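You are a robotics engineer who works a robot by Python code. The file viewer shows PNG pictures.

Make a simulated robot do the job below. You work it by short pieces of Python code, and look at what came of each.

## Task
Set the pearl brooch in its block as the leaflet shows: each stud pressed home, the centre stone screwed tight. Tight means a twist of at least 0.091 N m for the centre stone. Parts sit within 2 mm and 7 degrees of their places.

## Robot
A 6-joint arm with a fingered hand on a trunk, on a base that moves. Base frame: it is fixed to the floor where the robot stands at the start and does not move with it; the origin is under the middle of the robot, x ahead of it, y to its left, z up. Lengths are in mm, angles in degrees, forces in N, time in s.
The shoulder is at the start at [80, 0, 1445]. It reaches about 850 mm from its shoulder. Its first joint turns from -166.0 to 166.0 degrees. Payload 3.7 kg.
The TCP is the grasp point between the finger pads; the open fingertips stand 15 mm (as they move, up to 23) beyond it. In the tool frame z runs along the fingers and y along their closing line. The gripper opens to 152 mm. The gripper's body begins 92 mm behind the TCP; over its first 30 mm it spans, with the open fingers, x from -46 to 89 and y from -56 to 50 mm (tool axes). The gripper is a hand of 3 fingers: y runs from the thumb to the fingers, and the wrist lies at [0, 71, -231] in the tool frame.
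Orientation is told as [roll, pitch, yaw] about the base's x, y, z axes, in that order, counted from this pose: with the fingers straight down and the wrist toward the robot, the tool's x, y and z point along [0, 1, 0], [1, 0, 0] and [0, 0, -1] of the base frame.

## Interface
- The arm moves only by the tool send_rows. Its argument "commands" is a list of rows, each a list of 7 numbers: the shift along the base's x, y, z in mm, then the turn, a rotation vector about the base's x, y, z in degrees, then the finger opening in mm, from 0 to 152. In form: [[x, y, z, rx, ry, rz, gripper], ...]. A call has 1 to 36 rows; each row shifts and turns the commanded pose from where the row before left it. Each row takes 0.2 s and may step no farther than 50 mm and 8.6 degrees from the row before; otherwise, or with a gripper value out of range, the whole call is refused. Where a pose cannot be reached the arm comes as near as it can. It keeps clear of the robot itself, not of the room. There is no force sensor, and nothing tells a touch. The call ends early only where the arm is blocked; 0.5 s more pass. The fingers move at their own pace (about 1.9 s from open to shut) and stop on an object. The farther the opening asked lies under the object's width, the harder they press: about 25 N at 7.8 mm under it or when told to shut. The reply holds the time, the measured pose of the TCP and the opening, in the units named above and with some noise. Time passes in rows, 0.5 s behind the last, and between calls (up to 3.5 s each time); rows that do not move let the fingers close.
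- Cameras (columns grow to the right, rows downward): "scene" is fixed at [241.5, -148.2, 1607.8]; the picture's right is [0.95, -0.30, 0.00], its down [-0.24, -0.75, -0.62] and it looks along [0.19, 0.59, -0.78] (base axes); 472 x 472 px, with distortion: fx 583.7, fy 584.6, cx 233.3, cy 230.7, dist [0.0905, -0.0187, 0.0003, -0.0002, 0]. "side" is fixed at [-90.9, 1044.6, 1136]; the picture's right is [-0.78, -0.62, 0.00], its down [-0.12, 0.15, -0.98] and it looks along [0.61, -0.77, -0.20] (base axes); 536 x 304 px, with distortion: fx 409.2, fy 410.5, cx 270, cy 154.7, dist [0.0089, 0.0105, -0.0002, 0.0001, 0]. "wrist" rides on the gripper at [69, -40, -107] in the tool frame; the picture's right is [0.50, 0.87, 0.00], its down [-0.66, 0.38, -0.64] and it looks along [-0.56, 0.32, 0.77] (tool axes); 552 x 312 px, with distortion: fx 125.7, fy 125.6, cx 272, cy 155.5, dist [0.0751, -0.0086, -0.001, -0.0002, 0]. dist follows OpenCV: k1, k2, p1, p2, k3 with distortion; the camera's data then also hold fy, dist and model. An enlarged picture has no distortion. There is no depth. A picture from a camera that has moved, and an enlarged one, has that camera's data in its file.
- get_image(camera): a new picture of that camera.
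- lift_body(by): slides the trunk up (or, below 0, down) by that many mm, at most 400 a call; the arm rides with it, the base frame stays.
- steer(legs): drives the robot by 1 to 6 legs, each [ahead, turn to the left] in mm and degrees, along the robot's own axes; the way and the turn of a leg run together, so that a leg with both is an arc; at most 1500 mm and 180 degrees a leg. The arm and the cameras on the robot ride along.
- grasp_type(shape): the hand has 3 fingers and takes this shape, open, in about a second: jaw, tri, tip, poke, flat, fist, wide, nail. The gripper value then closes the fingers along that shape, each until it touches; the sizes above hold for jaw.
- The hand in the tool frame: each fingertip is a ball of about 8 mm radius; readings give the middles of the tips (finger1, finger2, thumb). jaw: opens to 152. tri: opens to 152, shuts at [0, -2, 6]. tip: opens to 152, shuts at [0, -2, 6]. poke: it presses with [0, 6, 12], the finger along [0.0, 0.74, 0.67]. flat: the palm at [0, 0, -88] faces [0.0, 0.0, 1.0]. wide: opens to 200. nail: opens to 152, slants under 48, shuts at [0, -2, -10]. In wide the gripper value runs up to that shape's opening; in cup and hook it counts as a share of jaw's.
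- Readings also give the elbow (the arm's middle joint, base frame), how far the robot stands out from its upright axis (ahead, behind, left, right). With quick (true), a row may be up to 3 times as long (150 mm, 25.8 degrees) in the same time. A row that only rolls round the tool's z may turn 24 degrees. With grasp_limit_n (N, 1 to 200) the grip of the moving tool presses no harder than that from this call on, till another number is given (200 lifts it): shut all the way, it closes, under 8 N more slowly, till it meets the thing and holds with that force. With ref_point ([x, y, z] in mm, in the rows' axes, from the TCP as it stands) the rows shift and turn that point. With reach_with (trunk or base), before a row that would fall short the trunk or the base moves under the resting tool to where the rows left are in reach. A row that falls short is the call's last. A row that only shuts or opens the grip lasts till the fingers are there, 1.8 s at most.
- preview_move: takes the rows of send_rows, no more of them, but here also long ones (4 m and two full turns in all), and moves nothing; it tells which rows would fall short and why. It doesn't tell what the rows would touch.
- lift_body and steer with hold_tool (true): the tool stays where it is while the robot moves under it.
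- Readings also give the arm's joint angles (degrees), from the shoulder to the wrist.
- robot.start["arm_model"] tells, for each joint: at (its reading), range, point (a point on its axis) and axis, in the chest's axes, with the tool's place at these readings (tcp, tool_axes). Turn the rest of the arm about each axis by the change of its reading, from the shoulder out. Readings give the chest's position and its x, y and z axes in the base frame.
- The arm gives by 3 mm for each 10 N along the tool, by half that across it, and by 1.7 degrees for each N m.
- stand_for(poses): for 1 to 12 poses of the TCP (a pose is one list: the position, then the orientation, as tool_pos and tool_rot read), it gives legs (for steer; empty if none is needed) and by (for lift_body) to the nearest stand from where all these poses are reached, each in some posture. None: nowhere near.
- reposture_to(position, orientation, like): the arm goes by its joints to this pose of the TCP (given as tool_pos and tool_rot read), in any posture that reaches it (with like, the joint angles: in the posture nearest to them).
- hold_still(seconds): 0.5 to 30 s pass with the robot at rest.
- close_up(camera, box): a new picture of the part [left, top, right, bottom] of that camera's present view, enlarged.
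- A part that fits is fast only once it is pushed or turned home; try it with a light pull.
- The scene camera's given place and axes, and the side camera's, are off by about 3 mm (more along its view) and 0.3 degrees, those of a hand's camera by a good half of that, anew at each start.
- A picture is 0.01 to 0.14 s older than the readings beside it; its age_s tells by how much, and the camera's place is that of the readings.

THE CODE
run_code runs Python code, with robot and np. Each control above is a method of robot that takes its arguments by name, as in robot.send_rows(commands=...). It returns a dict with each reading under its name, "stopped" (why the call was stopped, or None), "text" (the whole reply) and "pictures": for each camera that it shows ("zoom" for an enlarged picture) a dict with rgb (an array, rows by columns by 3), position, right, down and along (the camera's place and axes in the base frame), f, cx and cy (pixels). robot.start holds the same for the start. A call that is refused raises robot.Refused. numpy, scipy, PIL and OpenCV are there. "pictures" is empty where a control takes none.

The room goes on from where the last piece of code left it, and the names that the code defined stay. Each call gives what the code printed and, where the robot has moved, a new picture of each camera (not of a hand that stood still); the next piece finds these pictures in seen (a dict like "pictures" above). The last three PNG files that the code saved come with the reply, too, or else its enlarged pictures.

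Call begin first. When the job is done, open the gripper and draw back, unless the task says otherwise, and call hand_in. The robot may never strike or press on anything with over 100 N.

Request:
begin()

```text
The code runs in /workdir/runs/start0.
time_s: 0.0
tool_pos: [182.0, 464.3, 992.7]
tool_rot: [0.1, -0.1, 0.0]
opening: 151.8
shape: jaw
fingertips: [[73.1, 42.2, 6.2], [-73.1, 41.5, 5.7], [-0.5, -84.2, 5.9]]
joint angles: [-69.7, 37.1, 0.0, 66.9, 41.1, -113.7, 83.6]
elbow: [160.2, 219.1, 1194.5]
trunk travel left (down, up): [-805.0, 35.0]
robot x, y, heading: [1.8, -0.3, -0.0]
stands out: [306.0, 268.0, 561.0, 304.0]
chest position: [0.3, -0.5, 1445.0]
chest axes: [[1.0, 0.0, 0.0], [0.0, 1.0, -0.0002], [0.0, 0.0002, 1.0]]
at 0 s; pictures: scene, wrist, side
```

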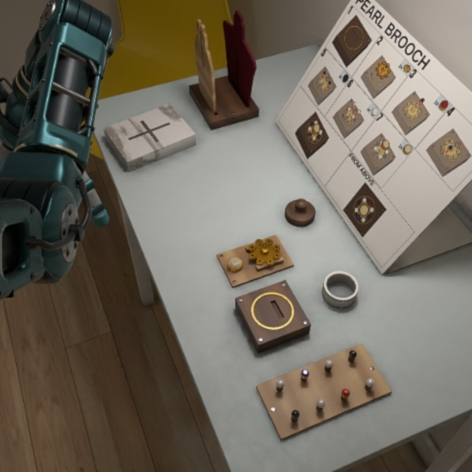

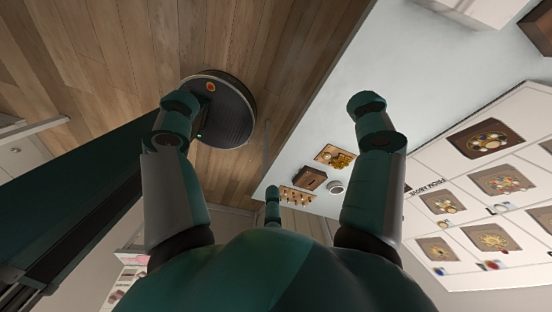

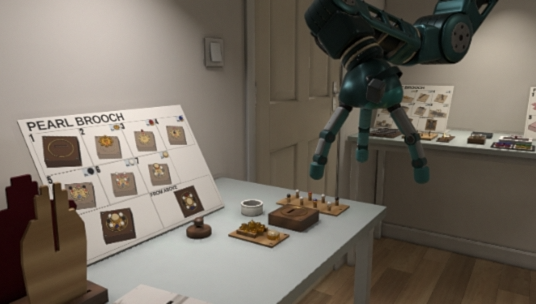

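```python
from PIL import Image
import json
print({k:v for k,v in robot.start.items() if k not in('pictures','text')})
def save(p,name,scale=1):
    im=Image.fromarray(np.asarray(p['rgb']).astype(np.uint8))
    if scale!=1: im=im.resize((int(im.width*scale),int(im.height*scale)),Image.LANCZOS)
    im.save(name)
def zoom(cam,box,name=None):
    r=robot.close_up(camera=cam,box=box)
    p=r['pictures']['zoom']
    if name: save(p,name)
    return p
p=zoom('scene',[280,0,472,192],'a.png'); print(p['rgb'].shape, {k:v for k,v in p.items() if k!='rgb'})
p=zoom('side',[10,95,230,260],'b.png')
p=zoom('scene',[200,220,420,440],'c.png')
```

```text
{'stopped': None, 'time_s': 0.0, 'tool_pos': [182.0, 464.3, 992.7], 'tool_rot': [0.1, -0.1, 0.0], 'opening': 151.8, 'shape': 'jaw', 'fingertips': [[73.1, 42.2, 6.2], [-73.1, 41.5, 5.7], [-0.5, -84.2, 5.9]], 'joint angles': [-69.7, 37.1, 0.0, 66.9, 41.1, -113.7, 83.6], 'elbow': [160.2, 219.1, 1194.5], 'trunk travel left (down, up)': [-805.0, 35.0], 'robot x, y, heading': [1.8, -0.3, -0.0], 'stands out': [306.0, 268.0, 561.0, 304.0], 'chest position': [0.3, -0.5, 1445.0], 'chest axes': [[1.0, 0.0, 0.0], [0.0, 1.0, -0.0002], [0.0, 0.0002, 1.0]], 'arm_model': {'at': [-69.72, 37.07, 0.0, 66.93, 41.11, -113.69, 83.56], 'range': [[-164.0, 164.0], [-66.0, 124.0], [0.0, 0.0], [2.0, 147.0], [-164.0, 164.0], [-115.0, 55.0], [-172.0, 172.0]], 'point': [[80.0, -0.3, 98.3], [80.0, -0.2, 0.1], [101.4, 57.7, -81.6], [161.0, 219.0, -251.1], [192.1, 303.2, -264.8], [252.0, 465.2, -221.7], [207.0, 465.1, -275.4]], 'axis': [[0.0, 0.0002, -1.0], [0.938, -0.3466, -0.0001], [0.0, 0.0, 0.0], [0.938, -0.3466, -0.0001], [0.3363, 0.9101, 0.2421], [0.7618, -0.1117, -0.6381], [-0.6421, -0.0003, -0.7666]], 'slides': [False, False, False, False, False, False, False],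 'tcp': [181.5, 465.1, -452.4], 'tool_axes': [[-0.0005, 1.0, 0.0], [1.0, 0.0005, 0.0009], [0.0009, 0.0, -1.0]]}}
(472, 472, 3) {'position': array([ 241.5, -148.2, 1607.8]), 'right': array([ 0.9533, -0.3021,  0.    ]), 'down': array([-0.2371, -0.7479, -0.62  ]), 'along': array([ 0.1873,  0.591 , -0.7846]), 'f': 1455.3, 'cx': -114.9, 'cy': 566.9, 'age_s': 0.05}
at 0 s; pictures: a.png, b.png, c.png
```

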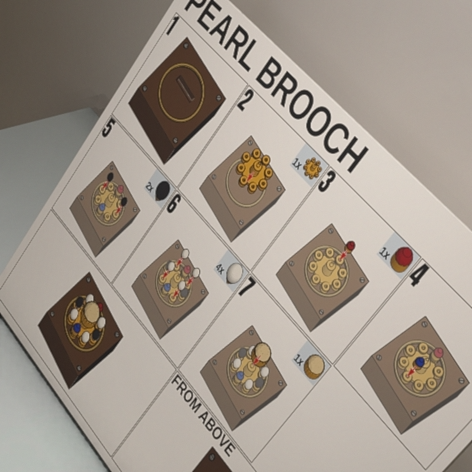

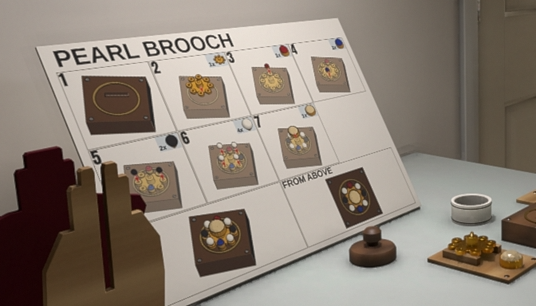

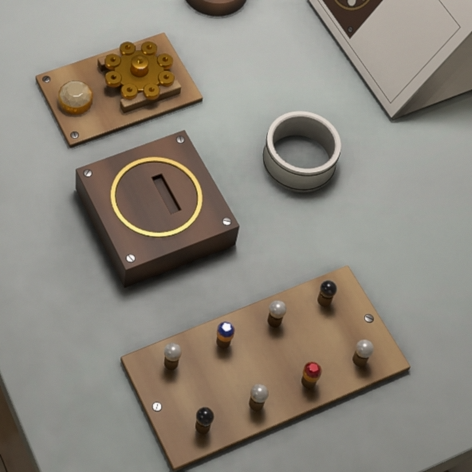

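```python
def sheet(ims,name,cols=2):
    h=max(i.shape[0] for i in ims); w=max(i.shape[1] for i in ims)
    rows=(len(ims)+cols-1)//cols
    S=np.zeros((rows*h,cols*w,3),np.uint8)
    for k,i in enumerate(ims):
        S[(k//cols)*h:(k//cols)*h+i.shape[0],(k%cols)*w:(k%cols)*w+i.shape[1]]=i
    Image.fromarray(S).save(name)
L={}
for n,b in dict(s1=[322,6,386,70],s2=[352,38,416,102],s3=[386,78,452,144],s4=[416,112,472,178],s5=[298,54,358,114],s6=[324,88,384,148],s7=[358,118,420,180],fin=[284,104,344,164],top=[334,176,398,240]).items():
    L[n]=zoom('scene',b)
sheet([L[k]['rgb'] for k in['s1','s2','s3','s4']],'a.png')
sheet([L[k]['rgb'] for k in['s5','s6','s7','fin']],'b.png')
save(L['top'],'c.png',2)
```

```text
at 0 s; pictures: a.png, b.png, c.png
```

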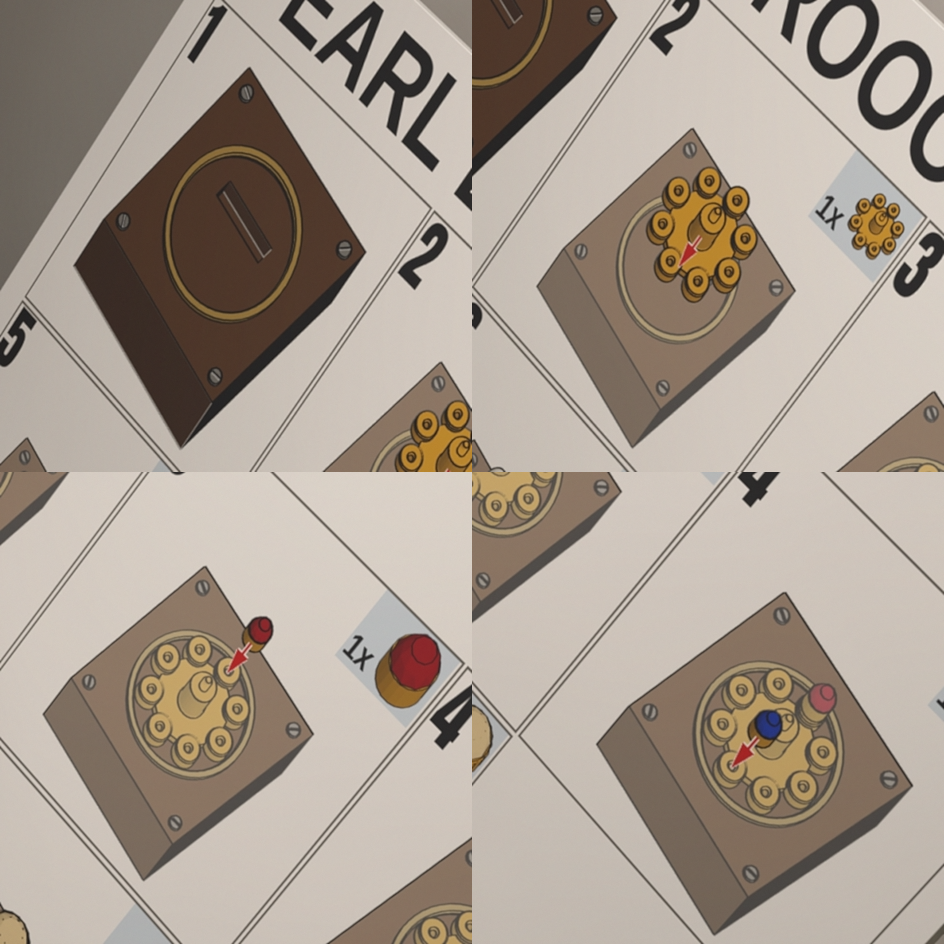

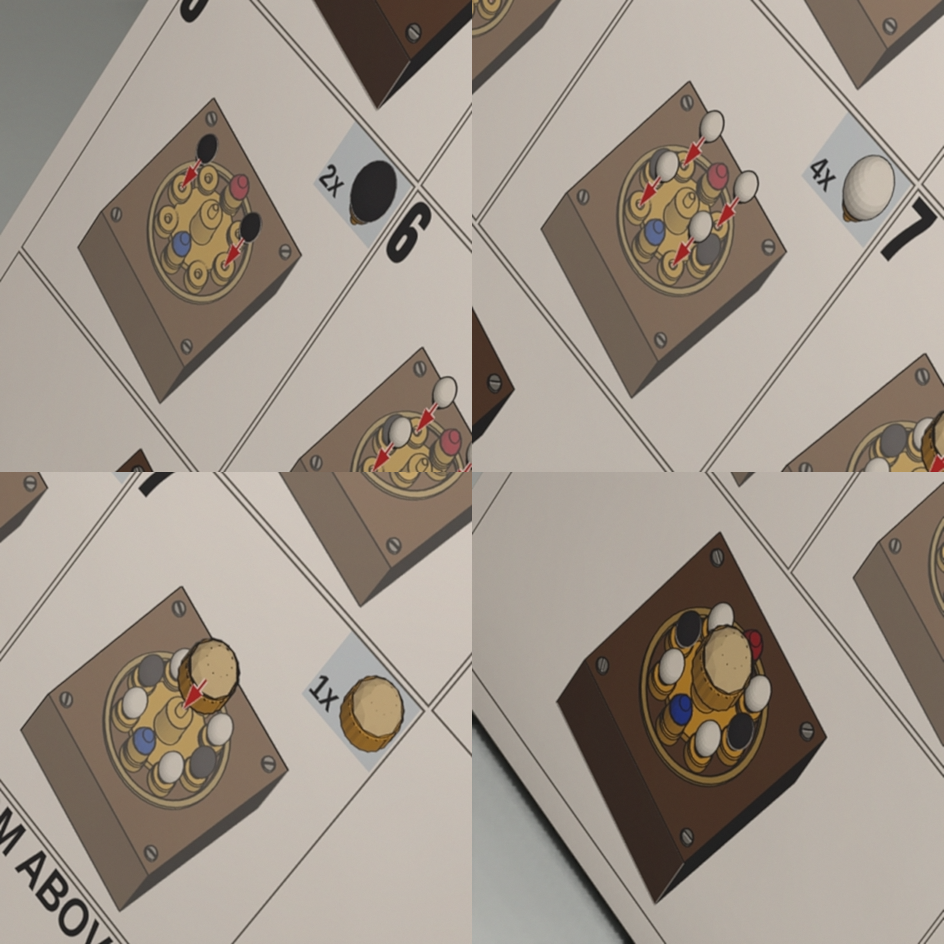

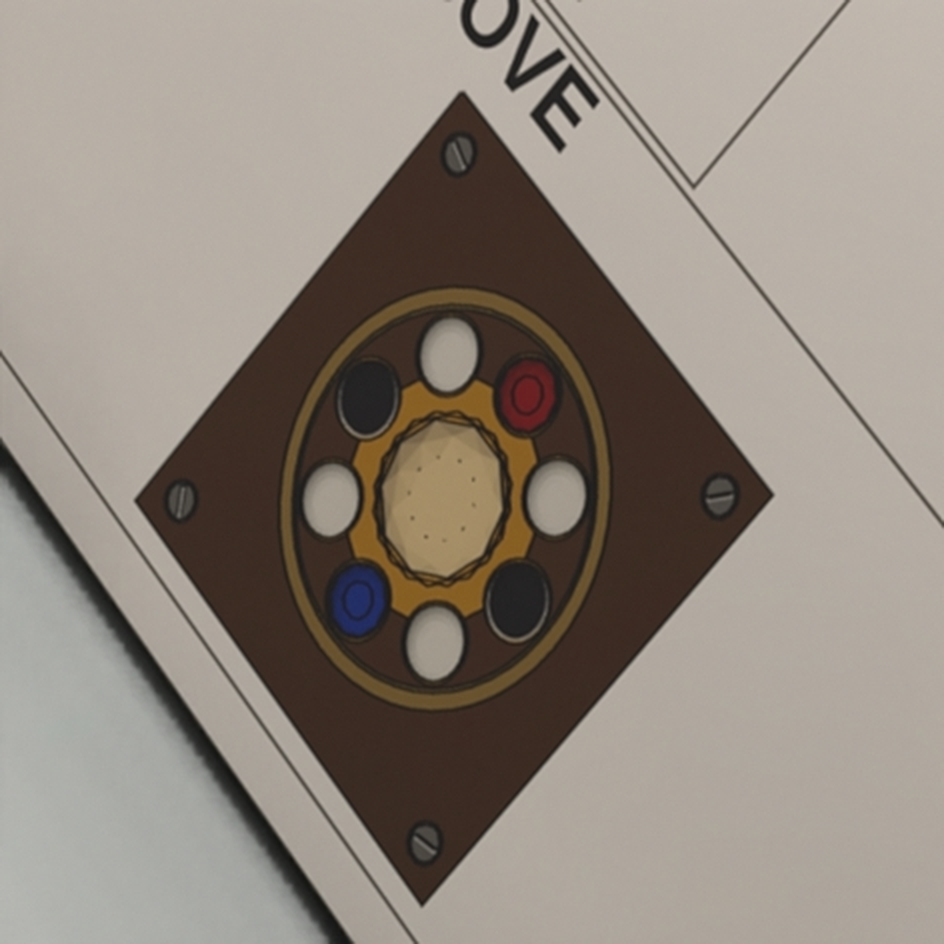

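```python
Z={}
for n,b in dict(frame=[240,228,288,276],stone=[214,244,258,288],block=[230,274,316,360],studs1=[256,360,336,440],studs2=[316,335,396,415],misc=[276,190,326,240]).items():
    Z[n]=zoom('scene',b)
sheet([Z[k]['rgb'] for k in['frame','stone','block','misc']],'a.png')
sheet([Z[k]['rgb'] for k in['studs1','studs2']],'b.png')
for n,b in dict(sframe=[225,212,295,252],sblock=[260,195,330,235],sstuds=[275,180,355,225],smisc=[175,205,245,245]).items():
    Z[n]=zoom('side',b)
sheet([Z[k]['rgb'] for k in['sframe','sblock','sstuds','smisc']],'c.png')
```

```text
at 0 s; pictures: a.png, b.png, c.png
```

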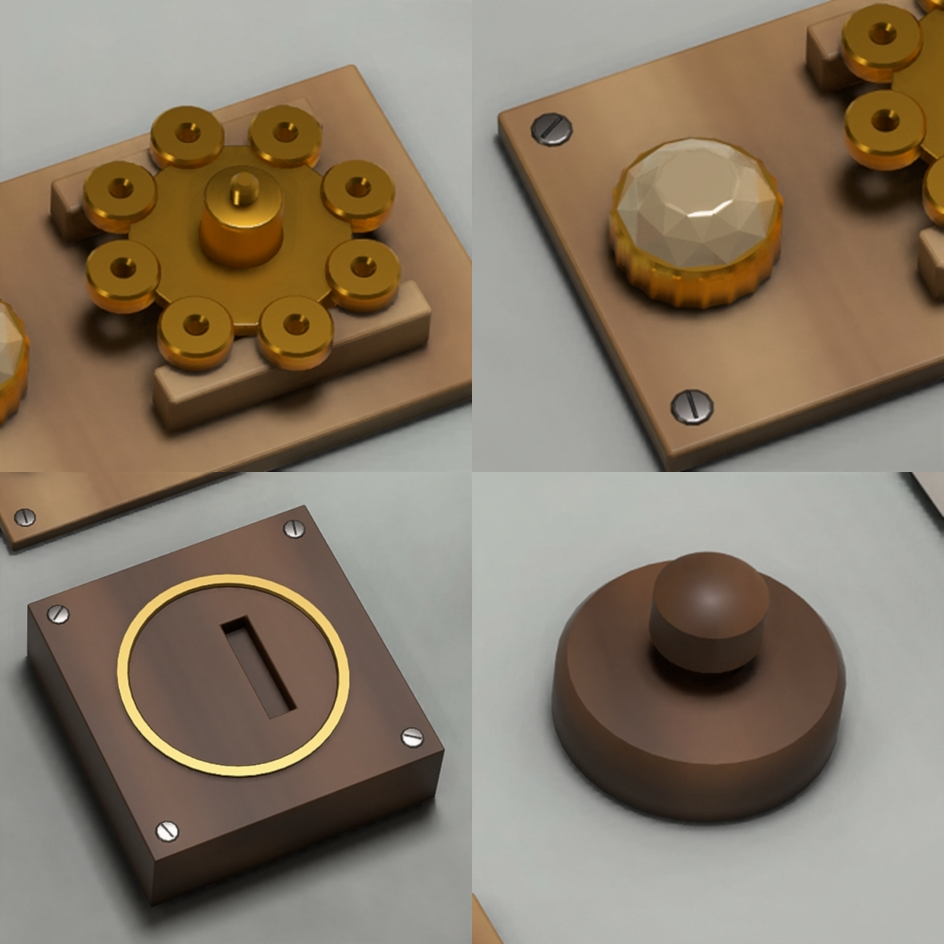

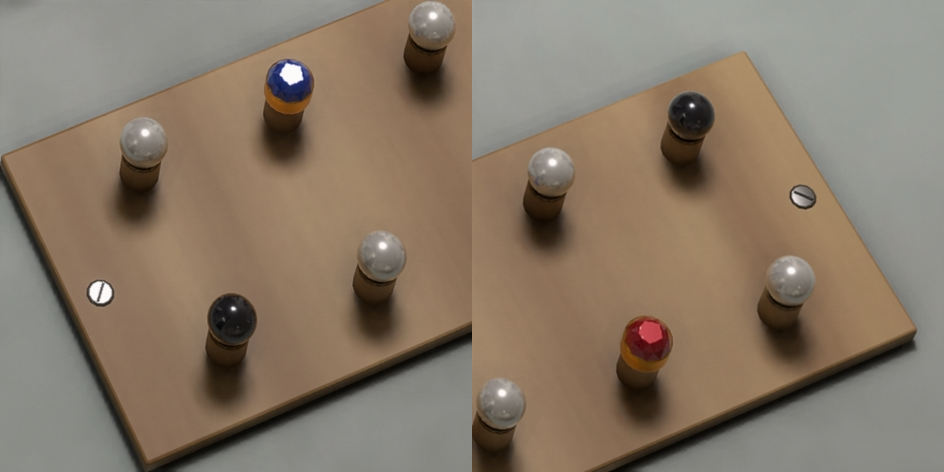

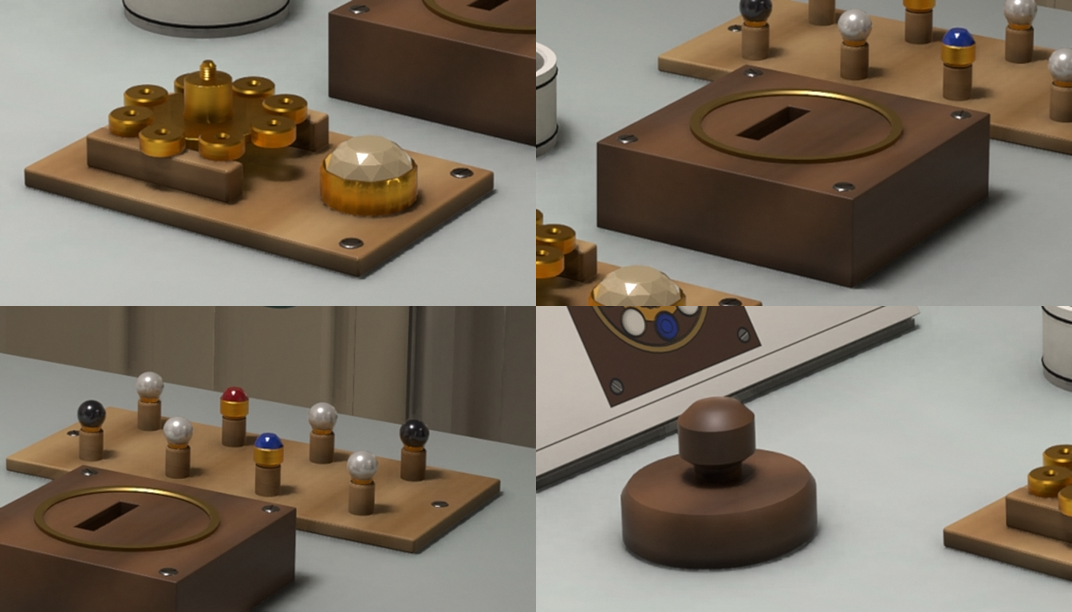

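```python
def ray(p,u,v):
    d=np.array(p['along'])+np.array(p['right'])*(u-p['cx'])/p['f']+np.array(p['down'])*(v-p['cy'])/p['f']
    return np.array(p['position'],float),d/np.linalg.norm(d)
def tri(*rays):
    A=np.zeros((3,3));b=np.zeros(3)
    for o,d in rays:
        M=np.eye(3)-np.outer(d,d);A+=M;b+=M@o
    X=np.linalg.solve(A,b)
    return X,[round(float(np.linalg.norm(np.cross(X-o,d))),2) for o,d in rays]
def proj(p,X):
    d=np.array(X,float)-p['position']
    z=d@p['along']
    return np.array([p['cx']+p['f']*(d@p['right'])/z,p['cy']+p['f']*(d@p['down'])/z])
def onz(p,u,v,z):
    o,d=ray(p,u,v);return o+d*(z-o[2])/d[2]
np.set_printoptions(precision=2,suppress=True,linewidth=150)
B=Z['block'];S=Z['sblock']
for n,a,b in [('scr -x+y',(58,614-472),(844-536,187)),('scr +x+y',(294,529-472),(627-536,139)),('scr +x-y',(412,737-472),(752-536,72)),('scr -x-y',(167,831-472),(961-536,115))]:
    print(n,tri(ray(B,*a),ray(S,*b)))
print('frame top',tri(ray(Z['frame'],245,183),ray(Z['sframe'],208,62)))
print('stone top',tri(ray(Z['stone'],697-472,190),ray(Z['sframe'],369,142)))
print('tray scr',tri(ray(Z['stone'],552-472,130),ray(Z['sframe'],351,243)),tri(ray(Z['stone'],692-472,407),ray(Z['sframe'],461,173)))
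T=Z['sstuds']
for n,k,a,b in [('p1','studs1',(144,142),(362,466-306)),('blue','studs1',(289,83),(268,445-306)),('p2','studs1',(431,25),(178,431-306)),('k1','studs1',(232,318),(414,434-306)),('p3','studs1',(381,256),(323,416-306)),('k2','studs2',(691-472,116),(91,414-306)),('red','studs2',(647-472,341),(235,399-306)),('p4','studs2',(790-472,280),(150,386-306))]:
    print(n,tri(ray(Z[k],*a),ray(T,*b)))
print(robot.start['text'])
```

```text
scr -x+y (array([402.22, 316.76, 810.79]), [1.76, 1.76])
scr +x+y (array([477.94, 323.89, 810.66]), [1.98, 1.98])
scr +x-y (array([485.21, 248.38, 811.15]), [2.29, 2.29])
scr -x-y (array([409.45, 241.16, 811.06]), [1.97, 1.97])
frame top (array([472.77, 400.34, 816.88]), [2.03, 2.03])
stone top (array([418.01, 394.44, 804.29]), [2.32, 2.32])
tray scr (array([402.27, 423.  , 788.53]), [1.78, 1.78]) (array([407.78, 365.45, 788.66]), [1.95, 1.95])
p1 (array([414.6 , 168.29, 807.56]), [2.29, 2.29])
blue (array([454.24, 171.79, 808.62]), [2.69, 2.69])
p2 (array([493.97, 175.88, 807.52]), [2.48, 2.48])
k1 (array([419.09, 120.63, 807.69]), [2.34, 2.34])
p3 (array([458.66, 124.04, 808.14]), [2.54, 2.54])
k2 (array([533.96, 179.35, 807.53]), [2.67, 2.67])
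red (array([498.42, 127.73, 808.54]), [2.62, 2.62])
p4 (array([538.3 , 131.78, 807.64]), [2.47, 2.47])
time_s: 0.0
tool_pos: [182.0, 464.3, 992.7]
tool_rot: [0.1, -0.1, 0.0]
opening: 151.8
shape: jaw
fingertips: [[73.1, 42.2, 6.2], [-73.1, 41.5, 5.7], [-0.5, -84.2, 5.9]]
joint angles: [-69.7, 37.1, 0.0, 66.9, 41.1, -113.7, 83.6]
elbow: [160.2, 219.1, 1194.5]
trunk travel left (down, up): [-805.0, 35.0]
robot x, y, heading: [1.8, -0.3, -0.0]
stands out: [306.0, 268.0, 561.0, 304.0]
chest position: [0.3, -0.5, 1445.0]
chest axes: [[1.0, 0.0, 0.0], [0.0, 1.0, -0.0002], [0.0, 0.0002, 1.0]]
at 0 s; pictures: none, as the robot has not moved
```

```python
import time
from scipy.spatial.transform import Rotation as Rot
sc=robot.start['pictures']['scene']
print({k:v for k,v in sc.items() if k!='rgb'})
print({k:v for k,v in robot.start['pictures']['wrist'].items() if k!='rgb'})
for n,uv in dict(l1=(276,122),l2=(382,273),knob=(300,214),ring=(340,294),box=(196,144),box2=(126,171),stand=(215,128),tabl=(100,140),tabl2=(232,470)).items():
    print(n,onz(sc,*uv,783))
r=robot.preview_move(commands=[[260,-180,-40,0,0,0,152],[0,0,-130,0,0,0,152]])
print(r['text'])
for yaw in (-180,-135,-90,-45,45,90,135,180):
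    r=robot.preview_move(commands=[[260,-180,-40,0,0,0,152],[0,0,-130,0,0,0,152],[0,0,0,0,0,yaw,152]])
    print(yaw,r['text'])
```

```text
{'position': array([ 241.5, -148.2, 1607.8]), 'right': array([ 0.95, -0.3 ,  0.  ]), 'down': array([-0.24, -0.75, -0.62]), 'along': array([ 0.19,  0.59, -0.78]), 'f': 583.7, 'cx': 233.3, 'cy': 230.7, 'fy': 584.6, 'dist': array([ 0.09, -0.02,  0.  , -0.  ,  0.  ]), 'model': 'radial', 'age_s': 0.05}
{'position': array([ 143. ,  534.1, 1097.2]), 'right': array([0.87, 0.5 , 0.  ]), 'down': array([ 0.38, -0.66,  0.64]), 'along': array([ 0.32, -0.56, -0.77]), 'f': 125.7, 'cx': 272.0, 'cy': 155.5, 'fy': 125.6, 'dist': array([ 0.08, -0.01, -0.  , -0.  ,  0.  ]), 'model': 'radial', 'age_s': 0.035}
l1 [612.76 724.72 783.  ]
l2 [652.12 309.02 783.  ]
knob [567.41 473.34 783.  ]
ring [566.69 292.04 783.  ]
box [433.97 711.   783.  ]
box2 [283.02 678.71 783.  ]
stand [484.64 745.65 783.  ]
tabl [249.21 781.99 783.  ]
tabl2 [311.35  78.14 783.  ]
would fall short: row 1, 2 (row 1: joint 5 at its end (1 is at the shoulder); short by 297.0 mm and 0.0 degrees; the last pose is in reach with the trunk moved by -100.0 mm; with reach_with the robot looks for a place from which the rows are in reach)
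fingertips at the last pose, as now bent (base frame): [[483.0, 358.0, 816.0], [483.0, 212.0, 816.0], [357.0, 285.0, 816.0]]
-180 would fall short: row 1, 2, 3 (row 1: joint 5 at its end (1 is at the shoulder); short by 297.0 mm and 0.0 degrees; another posture of the arm reaches the last pose; with reach_with the robot looks for a place from which the rows are in reach)
fingertips at the last pose, as now bent (base frame): [[399.0, 212.0, 816.0], [399.0, 358.0, 816.0], [525.0, 285.0, 816.0]]
-135 would fall short: row 1, 2, 3 (row 1: joint 5 at its end (1 is at the shoulder); short by 297.0 mm and 0.0 degrees; another posture of the arm reaches the last pose; with reach_with the robot looks for a place from which the rows are in reach)
fingertips at the last pose, as now bent (base frame): [[463.0, 204.0, 816.0], [360.0, 307.0, 816.0], [501.0, 345.0, 816.0]]
-90 would fall short: row 1, 2, 3 (row 1: joint 5 at its end (1 is at the shoulder); short by 297.0 mm and 0.0 degrees; another posture of the arm reaches the last pose; with reach_with the robot looks for a place from which the rows are in reach)
fingertips at the last pose, as now bent (base frame): [[514.0, 243.0, 816.0], [368.0, 243.0, 816.0], [441.0, 369.0, 816.0]]
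-45 would fall short: row 1, 2, 3 (row 1: joint 5 at its end (1 is at the shoulder); short by 297.0 mm and 0.0 degrees; the last pose is in reach with the trunk moved by -100.0 mm; with reach_with the robot looks for a place from which the rows are in reach)
fingertips at the last pose, as now bent (base frame): [[523.0, 307.0, 816.0], [420.0, 204.0, 816.0], [382.0, 345.0, 816.0]]
45 would fall short: row 1, 2, 3 (row 1: joint 5 at its end (1 is at the shoulder); short by 297.0 mm and 0.0 degrees; the last pose is in reach with the trunk moved by -100.0 mm; with reach_with the robot looks for a place from which the rows are in reach)
fingertips at the last pose, as now bent (base frame): [[419.0, 367.0, 816.0], [523.0, 263.0, 816.0], [382.0, 226.0, 816.0]]
90 would fall short: row 1, 2, 3 (row 1: joint 5 at its end (1 is at the shoulder); short by 297.0 mm and 0.0 degrees; the last pose is in reach with the trunk moved by -100.0 mm; with reach_with the robot looks for a place from which the rows are in reach)
fingertips at the last pose, as now bent (base frame): [[368.0, 327.0, 816.0], [514.0, 327.0, 816.0], [441.0, 201.0, 816.0]]
135 would fall short: row 1, 2, 3 (row 1: joint 5 at its end (1 is at the shoulder); short by 297.0 mm and 0.0 degrees; another posture of the arm reaches the last pose; with reach_with the robot looks for a place from which the rows are in reach)
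fingertips at the last pose, as now bent (base frame): [[360.0, 263.0, 816.0], [463.0, 367.0, 816.0], [501.0, 226.0, 816.0]]
180 would fall short: row 1, 2, 3 (row 1: joint 5 at its end (1 is at the shoulder); short by 297.0 mm and 0.0 degrees; another posture of the arm reaches the last pose; with reach_with the robot looks for a place from which the rows are in reach)
fingertips at the last pose, as now bent (base frame): [[399.0, 212.0, 816.0], [399.0, 358.0, 816.0], [525.0, 285.0, 816.0]]
at 0 s; pictures: scene, wrist, side
```

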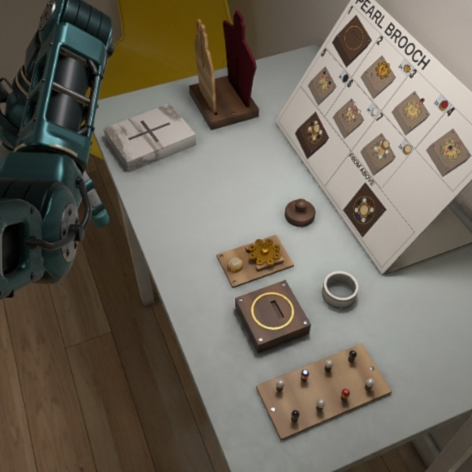

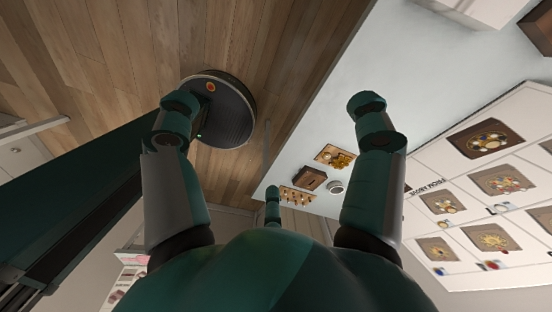

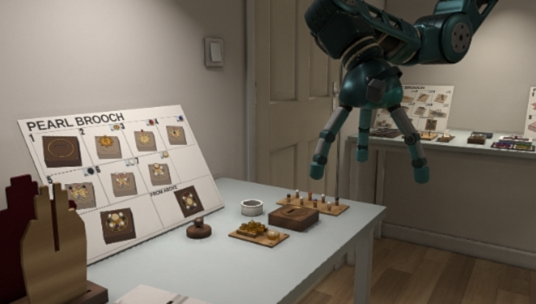

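```python
from scipy.optimize import least_squares
AM=robot.start['arm_model']
q0=np.array(AM['at']);PT=np.array(AM['point']);AX=np.array(AM['axis']);RG=np.array(AM['range'])
R0=np.array([[0,1,0],[1,0,0],[0,0,-1]],float).T
def Rof(rpy): return Rot.from_euler('xyz',rpy,degrees=True).as_matrix()@R0
def fk(q,chest=np.array([0.3,-0.5,1445.])):
    R=np.eye(3);t=np.zeros(3);pts=[]
    for i in range(7):
        pts.append(R@PT[i]+t+chest)
        if i==2: continue
        Ri=Rot.from_rotvec(AX[i]/np.linalg.norm(AX[i])*np.radians(q[i]-q0[i])).as_matrix()
        ti=PT[i]-Ri@PT[i]
        t=R@ti+t;R=R@Ri
    return R@np.array(AM['tcp'])+t+chest, R@np.array(AM['tool_axes']).T, np.array(pts)
idx=[0,1,3,4,5,6]
def ik(pos,R,qi,chest):
    def f(x):
        q=np.zeros(7);q[idx]=x
        p,Rr,_=fk(q,chest)
        return np.r_[p-pos,200*Rot.from_matrix(Rr@R.T).as_rotvec()]
    s=least_squares(f,np.array(qi)[idx],method='lm')
    q=np.zeros(7);q[idx]=(s.x+180)%360-180
    return q,np.linalg.norm(s.fun)
def margin(q): return min(min(q[i]-RG[i,0],RG[i,1]-q[i]) for i in idx)
for cz in (1445,1345,1245,1145):
    ch=np.array([0.3,-0.5,cz])
    print('chest',cz)
    for qs in (q0,[-40,30,0,60,-140,50,-90],[-40,30,0,60,0,-60,0]):
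      q=np.array(qs,float)
      for yaw in range(-180,181,45):
        q,e=ik(np.array([444,282,835.]),Rof([0,0,yaw]),q,ch)
        print(yaw,np.round(q),round(e,1),round(margin(q)))
      break
```

```text
chest 1445
-180 [ -44.   21.    0.   61.  -33.  -55. -123.] 0.0 49
-135 [-37.  17.   0.  66.   8. -44. 168.] 0.0 4
-90 [-30.  24.   0.  56.  39. -63. 107.] 0.0 52
-45 [-29.  45.   0.  13.  40. -76.  58.] 0.4 11
0 [-33.  47.   0.  13.  21. -90.  28.] 23.7 11
45 [-39.  48.   0.  13.  -4. -95.  -5.] 30.3 11
90 [-44.  47.   0.  13. -27. -87. -38.] 17.8 11
135 [-47.  34.   0.  37. -41. -77. -77.] 0.0 35
180 [ -44.   21.    0.   61.  -33.  -55. -123.] 0.0 49
chest 1345
-180 [ -44.   19.    0.   85.  -28.  -75. -136.] 0.0 36
-135 [-37.  16.   0.  90.   6. -66. 171.] 0.0 1
-90 [-30.  22.   0.  81.  34. -82. 122.] 0.0 33
-45 [ -29.   32.    0.   64.   40. -104.   82.] 0.0 11
0 [ -33.   43.    0.   42.   23. -118.   38.] 0.0 -3
45 [ -39.   49.    0.   31.   -5. -120.   -7.] 0.0 -5
90 [ -44.   40.    0.   49.  -31. -116.  -53.] 0.0 -1
135 [-47.  28.   0.  70. -40. -98. -94.] 0.0 17
180 [ -44.   19.    0.   85.  -28.  -75. -136.] 0.0 36
chest 1245
-180 [-44.  24.   0. 100. 153.  93.  35.] 0.0 -38
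-135 [ -37.   22.    0.  104. -175.   86.   -7.] 0.0 -31
-90 [ -30.   26.    0.   97. -146.   98.  -47.] 0.0 -43
-45 [ -29.   35.    0.   81. -135.  119.  -84.] 0.0 -64
0 [ -33.   43.    0.   65. -148.  138. -129.] 0.0 -83
45 [-39.  46.   0.  59. 173. 145. 170.] 0.0 -90
90 [-44.  41.   0.  69. 141. 133. 113.] 0.0 -78
135 [-47.  32.   0.  86. 136. 112.  72.] 0.0 -57
180 [-44.  24.   0. 100. 153.  93.  35.] 0.0 -38
chest 1145
-180 [-44.  34.   0. 108. 152. 109.  27.] 0.0 -54
-135 [ -37.   32.    0.  113. -174.  105.   -5.] 0.0 -50
-90 [ -30.   35.    0.  105. -143.  112.  -37.] 0.0 -57
-45 [ -29.   42.    0.   89. -126.  130.  -69.] 0.0 -75
0 [ -33.   49.    0.   75. -134.  151. -111.] 0.0 -96
45 [-39.  51.   0.  70. 168. 161. 164.] 0.0 -106
90 [-44.  47.   0.  79. 128. 144.  95.] 0.0 -89
135 [-47.  40.   0.  95. 130. 124.  58.] 0.0 -69
180 [-44.  34.   0. 108. 152. 109.  27.] 0.0 -54
at 0 s; pictures: none, as the robot has not moved
```

```python
last=robot.start
def show(r,keys=('time_s','tool_pos','tool_rot','opening','fingertips','joint angles','stopped')):
    print({k:r.get(k) for k in keys})
ims=[]
for shp in ('jaw','tri','tip','nail'):
    r=robot.grasp_type(shape=shp); print(shp,r['opening'],r['fingertips'])
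    for g in (60,30,12,0):
        r=robot.send_rows(commands=[[0,0,0,0,0,0,g]])
        print('  ',g,r['opening'],r['fingertips'])
        if g==12:
            ims.append(zoom('side',[320,60,440,200])['rgb'])
sheet(ims,'a.png',4)
print(r['text'])
```

```text
jaw 151.8 [[73.1, 42.2, 6.2], [-73.1, 41.5, 5.7], [-0.5, -84.2, 5.9]]
   60 59.0 [[30.7, 18.2, 6.2], [-30.9, 17.9, 6.4], [0.4, -38.1, 5.8]]
   30 27.2 [[18.9, 11.1, 6.2], [-19.2, 11.0, 6.3], [0.2, -22.9, 5.8]]
   12 11.9 [[7.1, 3.6, 3.7], [-6.5, 3.8, 3.2], [0.3, -8.5, 4.6]]
   0 0.1 [[5.8, 2.5, 6.2], [-6.3, 3.0, 6.5], [0.0, -6.5, 6.5]]
tri 143.0 [[68.9, 40.1, 7.5], [-68.9, 40.4, 8.2], [-0.3, -80.2, 7.5]]
   60 59.6 [[32.7, 19.4, 6.2], [-32.9, 18.9, 6.4], [0.3, -38.4, 5.9]]
   30 29.3 [[19.5, 10.3, 6.5], [-18.7, 11.3, 6.4], [0.0, -23.3, 6.2]]
   12 12.9 [[7.8, 3.9, 2.9], [-7.9, 3.9, 3.4], [0.4, -10.9, 4.6]]
   0 0.1 [[6.6, 3.8, 7.6], [-7.8, 4.3, 7.0], [0.1, -7.1, 7.4]]
tip 142.1 [[68.4, 38.8, 8.4], [-67.8, 38.6, 7.9], [-0.3, -79.1, 9.5]]
   60 58.4 [[33.1, 19.6, 6.0], [-33.2, 19.2, 6.2], [-0.3, -39.2, 7.3]]
   30 27.0 [[16.3, 9.1, 4.0], [-16.0, 9.3, 4.1], [0.0, -20.0, 5.1]]
   12 10.6 [[10.7, 5.2, 5.8], [-10.9, 5.7, 5.9], [-0.6, -13.6, 5.5]]
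   0 0.0 [[5.9, 3.0, 6.3], [-6.0, 2.1, 5.8], [-0.2, -6.3, 6.1]]
nail 141.1 [[66.7, 38.6, 8.9], [-66.9, 39.2, 9.1], [0.3, -77.8, 9.6]]
   60 56.2 [[32.9, 18.4, -1.9], [-32.7, 19.0, -2.7], [0.2, -38.0, -2.0]]
   30 31.1 [[20.3, 11.7, -10.1], [-19.4, 11.8, -9.1], [0.0, -23.9, -10.0]]
   12 10.4 [[7.8, 5.7, -12.6], [-8.7, 5.7, -12.7], [-0.1, -12.4, -11.9]]
   0 0.3 [[6.3, 2.8, -10.0], [-5.7, 2.9, -9.6], [0.7, -6.0, -10.1]]
time_s: 28.7
tool_pos: [182.1, 464.3, 992.7]
tool_rot: [0.1, -0.1, 0.0]
opening: 0.3
shape: nail
fingertips: [[6.3, 2.8, -10.0], [-5.7, 2.9, -9.6], [0.7, -6.0, -10.1]]
joint angles: [-69.7, 37.1, 0.0, 66.9, 41.1, -113.7, 83.6]
elbow: [160.2, 219.1, 1194.5]
joints allow a turn about the tool's z of: [90.0, 0.0]
trunk travel left (down, up): [-805.0, 35.0]
robot x, y, heading: [1.8, -0.3, -0.0]
stands out: [307.0, 268.0, 561.0, 304.0]
chest position: [0.3, -0.5, 1445.0]
chest axes: [[1.0, 0.0, 0.0], [0.0, 1.0, -0.0002], [0.0, 0.0002, 1.0]]
at 29 s; pictures: scene, wrist, side
```

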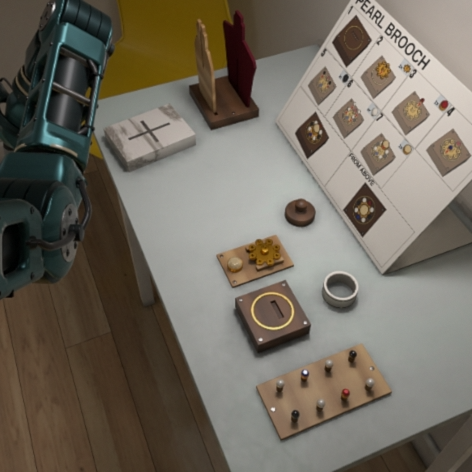

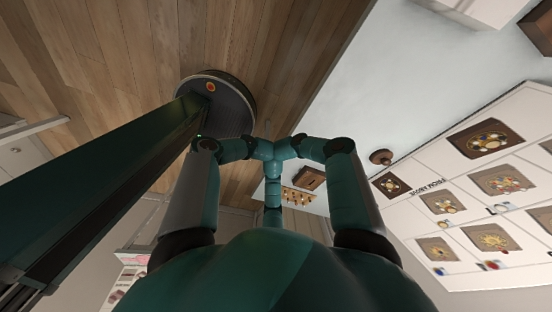

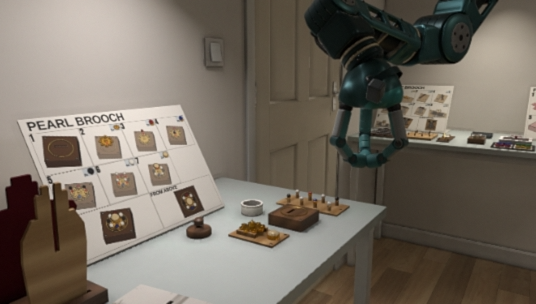

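View /workdir/runs/start0/a.png

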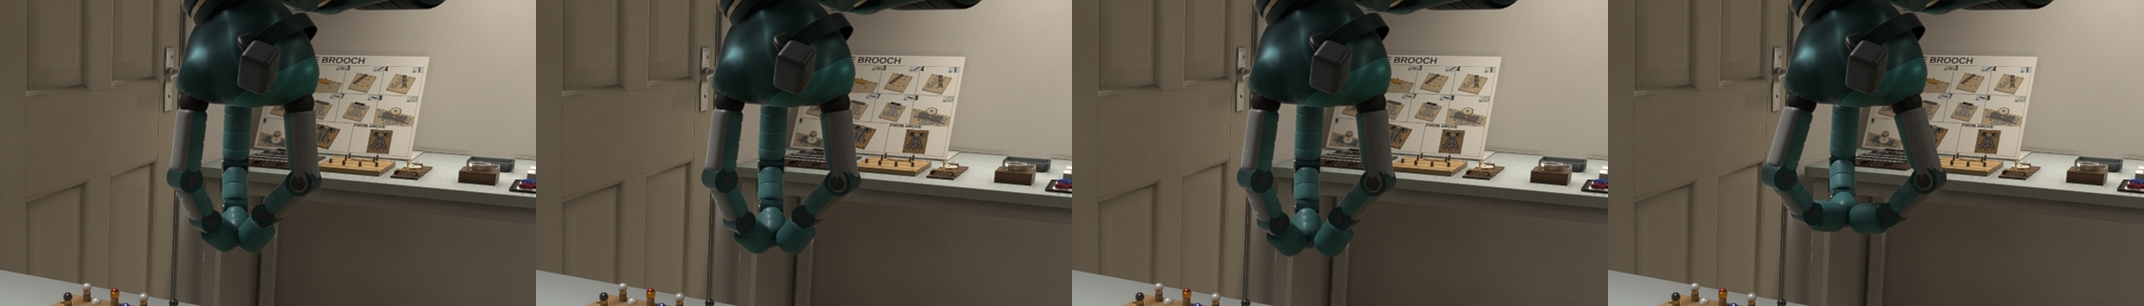

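```python
ims=[];ims2=[]
for shp in ('tip','nail'):
    r=robot.grasp_type(shape=shp)
    for g in (30,20,11):
        r=robot.send_rows(commands=[[0,0,0,0,0,0,g]])
        F=[]
        for k in range(4):
            r=robot.hold_still(seconds=0.5);F.append(r['fingertips'])
        print(shp,g,r['opening'],np.mean(F,0).round(1).tolist(),np.std(F,0).mean())
    ims.append(zoom('side',[332,128,408,180])['rgb'])
    ims2.append(zoom('wrist',[212,120,332,200])['rgb'])
sheet(ims+ims2,'a.png',2)
```

```text
tip 30 30.9 [[20.7, 11.7, 5.6], [-19.8, 12.0, 6.6], [0.2, -22.8, 5.9]] 0.0
tip 20 18.8 [[16.3, 8.8, 6.3], [-14.9, 9.2, 6.4], [0.4, -18.5, 6.7]] 0.0
tip 11 11.2 [[11.8, 7.2, 6.5], [-11.7, 7.6, 6.5], [0.8, -13.3, 6.0]] 0.0
nail 30 28.8 [[19.6, 11.4, -10.1], [-20.9, 10.4, -9.8], [-0.1, -23.0, -9.8]] 0.0
nail 20 18.7 [[16.3, 8.9, -10.6], [-15.9, 8.6, -9.7], [-0.5, -18.0, -10.6]] 0.0
nail 11 9.9 [[10.4, 7.4, -10.3], [-12.6, 6.8, -9.8], [0.4, -14.0, -10.1]] 0.0
at 53 s; pictures: scene, wrist, side, a.png
```

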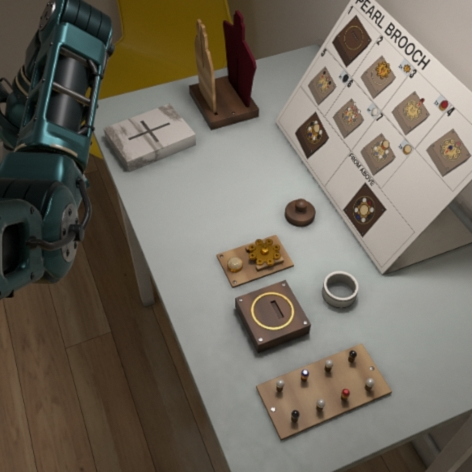

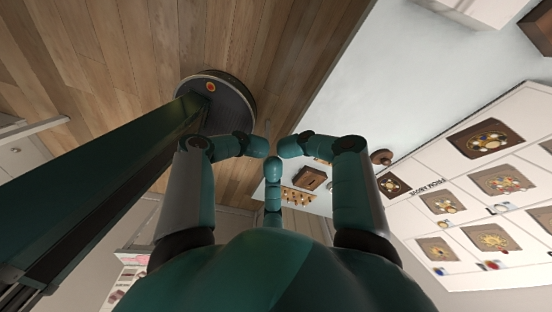

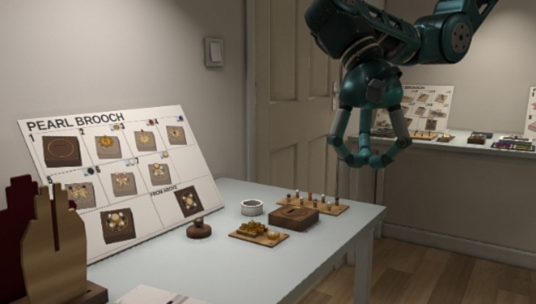

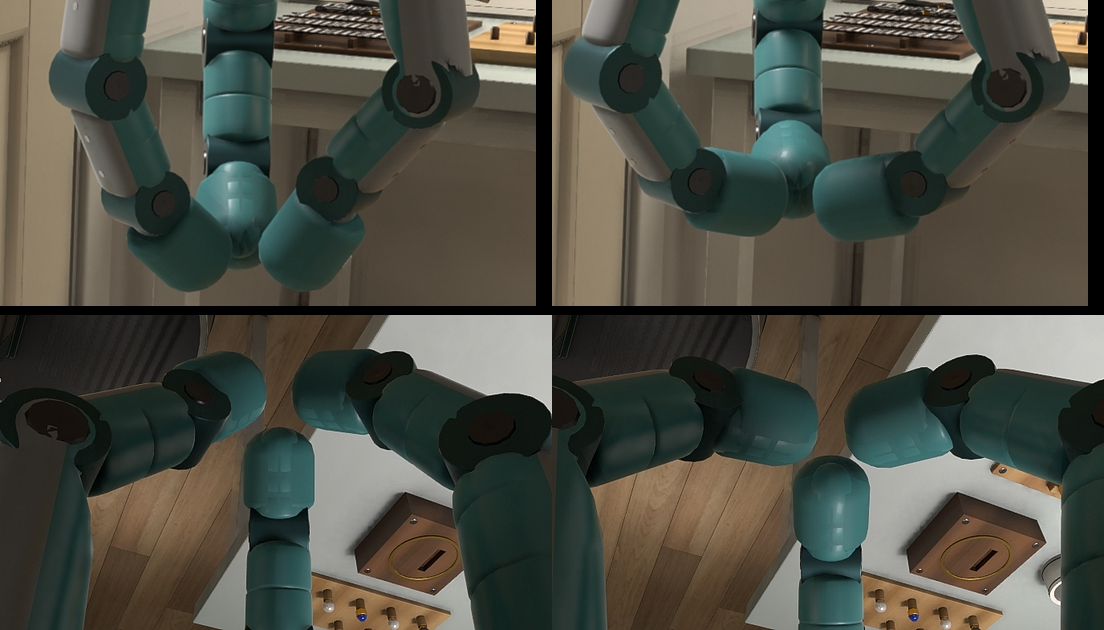

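View /workdir/runs/start0/a.png

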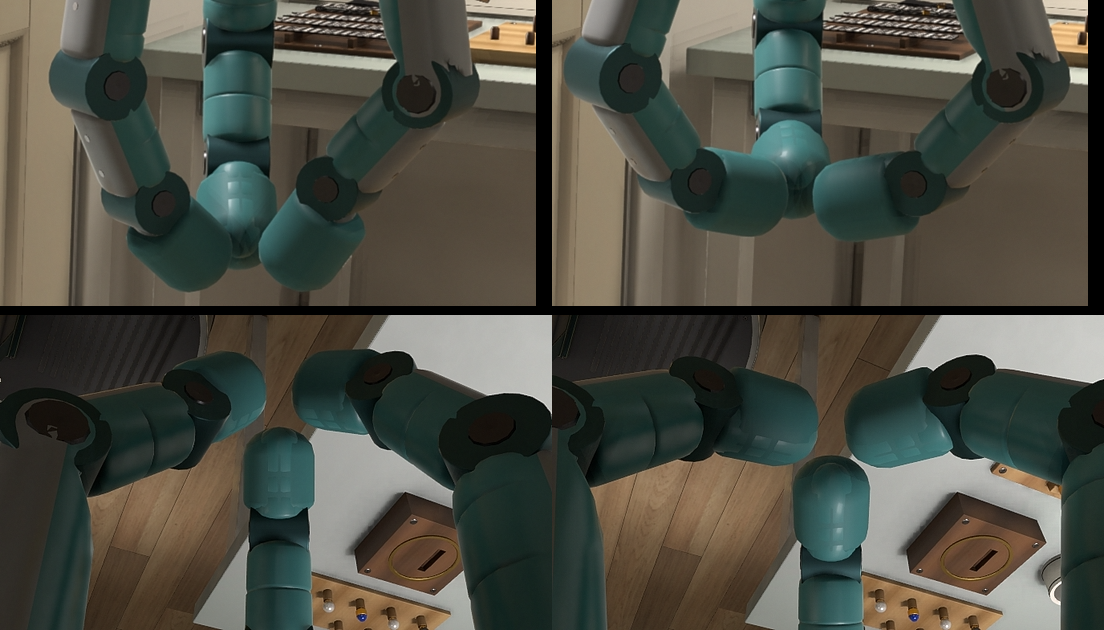

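```python
def best(pos,yaw,ch):
    out=None
    for qs in ([-35,30,0,60,30,-90,60],[-44,28,0,60,-35,-90,-90],[-40,40,0,40,0,-100,0],[-37,17,0,66,8,-44,168]):
        q,e=ik(np.array(pos,float),Rof([0,0,yaw]),np.array(qs,float),ch)
        m=margin(q) if e<0.5 else -99
        if out is None or m>out[0]: out=(m,q)
    return out
pts={'block':(444,282,830),'blockhi':(444,282,880),'frame':(472,400,815),'stone':(418,394,805),'s1':(415,120,812),'s2':(538,180,812),'s2hi':(538,180,870)}
yaws=list(range(-180,180,30))
print('       ',yaws)
for ch in ([0,0,1445],[0,0,1400],[0,0,1370],[0,0,1330],[60,100,1445],[60,100,1480]):
    print(ch)
    for n,p in pts.items():
        print('  ',n.ljust(8),[int(best(p,y,np.array(ch,float))[0]) for y in yaws])
```

```text
[-180, -150, -120, -90, -60, -30, 0, 30, 60, 90, 120, 150]
[0, 0, 1445]
   block    [49, 5, 28, 52, 32, -99, -99, -99, -99, -99, -99, 43]
   blockhi  [42, 3, 23, 42, 27, 17, -99, -99, -99, 11, 21, 34]
   frame    [-99, -99, -99, -99, -99, -99, -99, -99, -99, -99, -99, -99]
   stone    [-99, -99, -99, -99, -99, -99, -99, -99, -99, -99, -99, -99]
   s1       [25, 9, 52, 36, 20, 9, 4, 3, 7, 16, 30, 49]
   s2       [33, 9, 34, -99, -99, -99, -99, -99, -99, -99, -99, 21]
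   s2hi     [24, 5, 46, 41, -99, -99, -99, -99, -99, -99, 33, 49]
[0, 0, 1400]
   block    [42, 3, 23, 43, 28, 18, -99, -99, -99, -99, 22, 35]
   blockhi  [36, 1, 19, 34, 19, 6, 0, 0, 0, 1, 12, 26]
   frame    [-99, 15, 17, -99, -99, -99, -99, -99, -99, -99, -99, -99]
   stone    [29, 25, 10, 36, -99, -99, -99, -99, -99, -99, -99, -99]
   s1       [21, 7, 45, 28, 11, -1, -8, -9, -4, 6, 22, 41]
   s2       [25, 5, 48, 38, -99, -99, -99, -99, -99, -99, 23, 48]
   s2hi     [20, 3, 40, 32, 19, -99, -99, -99, -99, 18, 26, 40]
[0, 0, 1370]
   block    [39, 2, 21, 38, 22, 10, 7, -99, -99, 7, 15, 30]
   blockhi  [34, 1, 17, 29, 14, 0, -8, -11, -10, -4, 6, 21]
   frame    [11, 18, 16, 17, -99, -99, -99, -99, -99, -99, -99, -99]
   stone    [44, 21, 8, 49, 26, -99, -99, -99, -99, -99, -99, -99]
   s1       [18, 6, 41, 23, 6, -7, -15, -16, -10, 1, 17, 35]
   s2       [22, 4, 43, 37, 23, -99, -99, -99, -99, -99, 32, 45]
   s2hi     [18, 2, 37, 26, 13, 7, -99, -99, -99, 9, 20, 35]
[0, 0, 1330]
   block    [35, 1, 18, 31, 16, 2, -6, -8, -7, -2, 8, 23]
   blockhi  [29, 0, 15, 23, 8, -5, -16, -21, -19, -11, 0, 15]
   frame    [41, 14, 12, 42, -99, -99, -99, -99, -99, -99, -99, -99]
   stone    [44, 18, 6, 43, 35, -99, -99, -99, -99, -99, -99, 31]
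   s1       [16, 4, 33, 16, 0, -14, -23, -25, -18, -5, 11, 28]
   s2       [19, 3, 38, 30, 17, -99, -99, -99, -99, 14, 23, 38]
   s2hi     [15, 1, 33, 20, 6, -3, -4, 0, -5, 1, 14, 28]
[60, 100, 1445]
   block    [38, -6, 36, 39, 22, 8, 0, -2, 0, 7, 21, 38]
   blockhi  [33, -6, 30, 31, 13, -1, -11, -15, -12, -2, 12, 30]
   frame    [55, 13, 23, 53, 36, -99, -99, -99, -99, -99, -99, 40]
   stone    [55, 21, 15, 57, 40, 27, -99, -99, -99, -99, 26, 38]
   s1       [0, 36, 42, 22, 7, -2, -6, -4, 3, 17, 36, 47]
   s2       [11, 23, 53, 36, 24, -99, -99, -99, -99, 26, 39, 53]
   s2hi     [8, 18, 42, 24, 10, 0, -2, -2, 2, 13, 28, 45]
[60, 100, 1480]
   block    [43, -6, 40, 46, 28, 16, 11, 10, 10, 16, 28, 45]
   blockhi  [36, -6, 34, 37, 19, 5, -3, -6, -4, 4, 18, 36]
   frame    [39, 18, 29, 36, -99, -99, -99, -99, -99, -99, -99, -99]
   stone    [51, 26, 20, 52, 37, -99, -99, -99, -99, -99, -99, 35]
   s1       [1, 41, 48, 28, 14, 5, 2, 4, 11, 24, 42, 52]
   s2       [15, 28, 52, 37, -99, -99, -99, -99, -99, -99, 42, 55]
   s2hi     [10, 21, 48, 31, 17, 11, -99, 15, 12, 20, 35, 50]
at 53 s; pictures: none, as the robot has not moved
```

```python
class St: pass
st=St()
r=robot.hold_still(seconds=0.5)
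st.p=np.array(r['tool_pos'],float);st.R=Rof([0,0,0]);st.g=11;st.r=r
def upd(r): st.r=r; return r
def mp(): return np.array(st.r['tool_pos'],float)
def mR(): return Rof(st.r['tool_rot'])
def rows_to(p,R,g,step=20,astep=5,p0=None,Rs=None):
    p0=st.p if p0 is None else p0; Rs=st.R if Rs is None else Rs
    d=np.array(p,float)-p0; rv=np.degrees(Rot.from_matrix(R@Rs.T).as_rotvec())
    n=max(1,int(np.ceil(max(np.linalg.norm(d)/step,np.linalg.norm(rv)/astep)-1e-9)))
    return [[*(d/n).tolist(),*(rv/n).tolist(),float(g)] for _ in range(n)]
def goto(p=None,R=None,g=None,step=20,astep=5,extra=0,quiet=False,**kw):
    p=st.p.copy() if p is None else np.array(p,float)
    R=st.R if R is None else (Rof(R) if np.ndim(R)==1 else R)
    g=st.g if g is None else g
    rows=rows_to(p,R,g,step,astep)+[[0,0,0,0,0,0,float(g)]]*extra
    for i in range(0,len(rows),36):
        r=upd(robot.send_rows(commands=rows[i:i+36],**kw))
        if r['stopped']:
            print('STOPPED',r['text']); st.p=mp();st.R=mR();st.g=g
            raise RuntimeError('stopped')
    st.p=p;st.R=R;st.g=g
    if not quiet: rep()
    return r
def rep():
    r=st.r
    print('t',r['time_s'],'pos',r['tool_pos'],'err',(mp()-st.p).round(2),'rot',r['tool_rot'],'open',r['opening'],'q',np.round(r['joint angles']).astype(int).tolist())
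def prev(p,R,g=None):
    R=Rof(R) if np.ndim(R)==1 else R
    d=np.array(p,float)-st.p; rv=np.degrees(Rot.from_matrix(R@st.R.T).as_rotvec())
    print(robot.preview_move(commands=[[*d.tolist(),*rv.tolist(),float(st.g if g is None else g)]])['text'].split('\n')[0])
def shape(s):
    upd(robot.grasp_type(shape=s)); st.g=152
def lift(by):
    r=upd(robot.lift_body(by=by)); st.p=st.p+[0,0,by]; rep(); print(r['chest position'])
shape('tip')
prev([200,464,993],[0,0,-90])
goto([200,464,993],[0,0,-90],g=70)
lift(-70)
prev([400,400,920],[0,0,-90])
```

```text
every row is in reach
t 58.8 pos [200.0, 466.1, 990.6] err [ 0.   2.1 -2.4] rot [-0.2, 0.1, -90.2] open 69.2 q [-73, 22, 0, 93, 11, -77, 164]
t 60.2 pos [200.2, 465.7, 921.6] err [ 0.2  1.7 -1.4] rot [-0.1, 0.1, -90.0] open 69.2 q [-73, 22, 0, 93, 11, -77, 164]
[1.1, 0.8, 1374.3]
every row is in reach
at 60 s; pictures: scene, wrist, side
```

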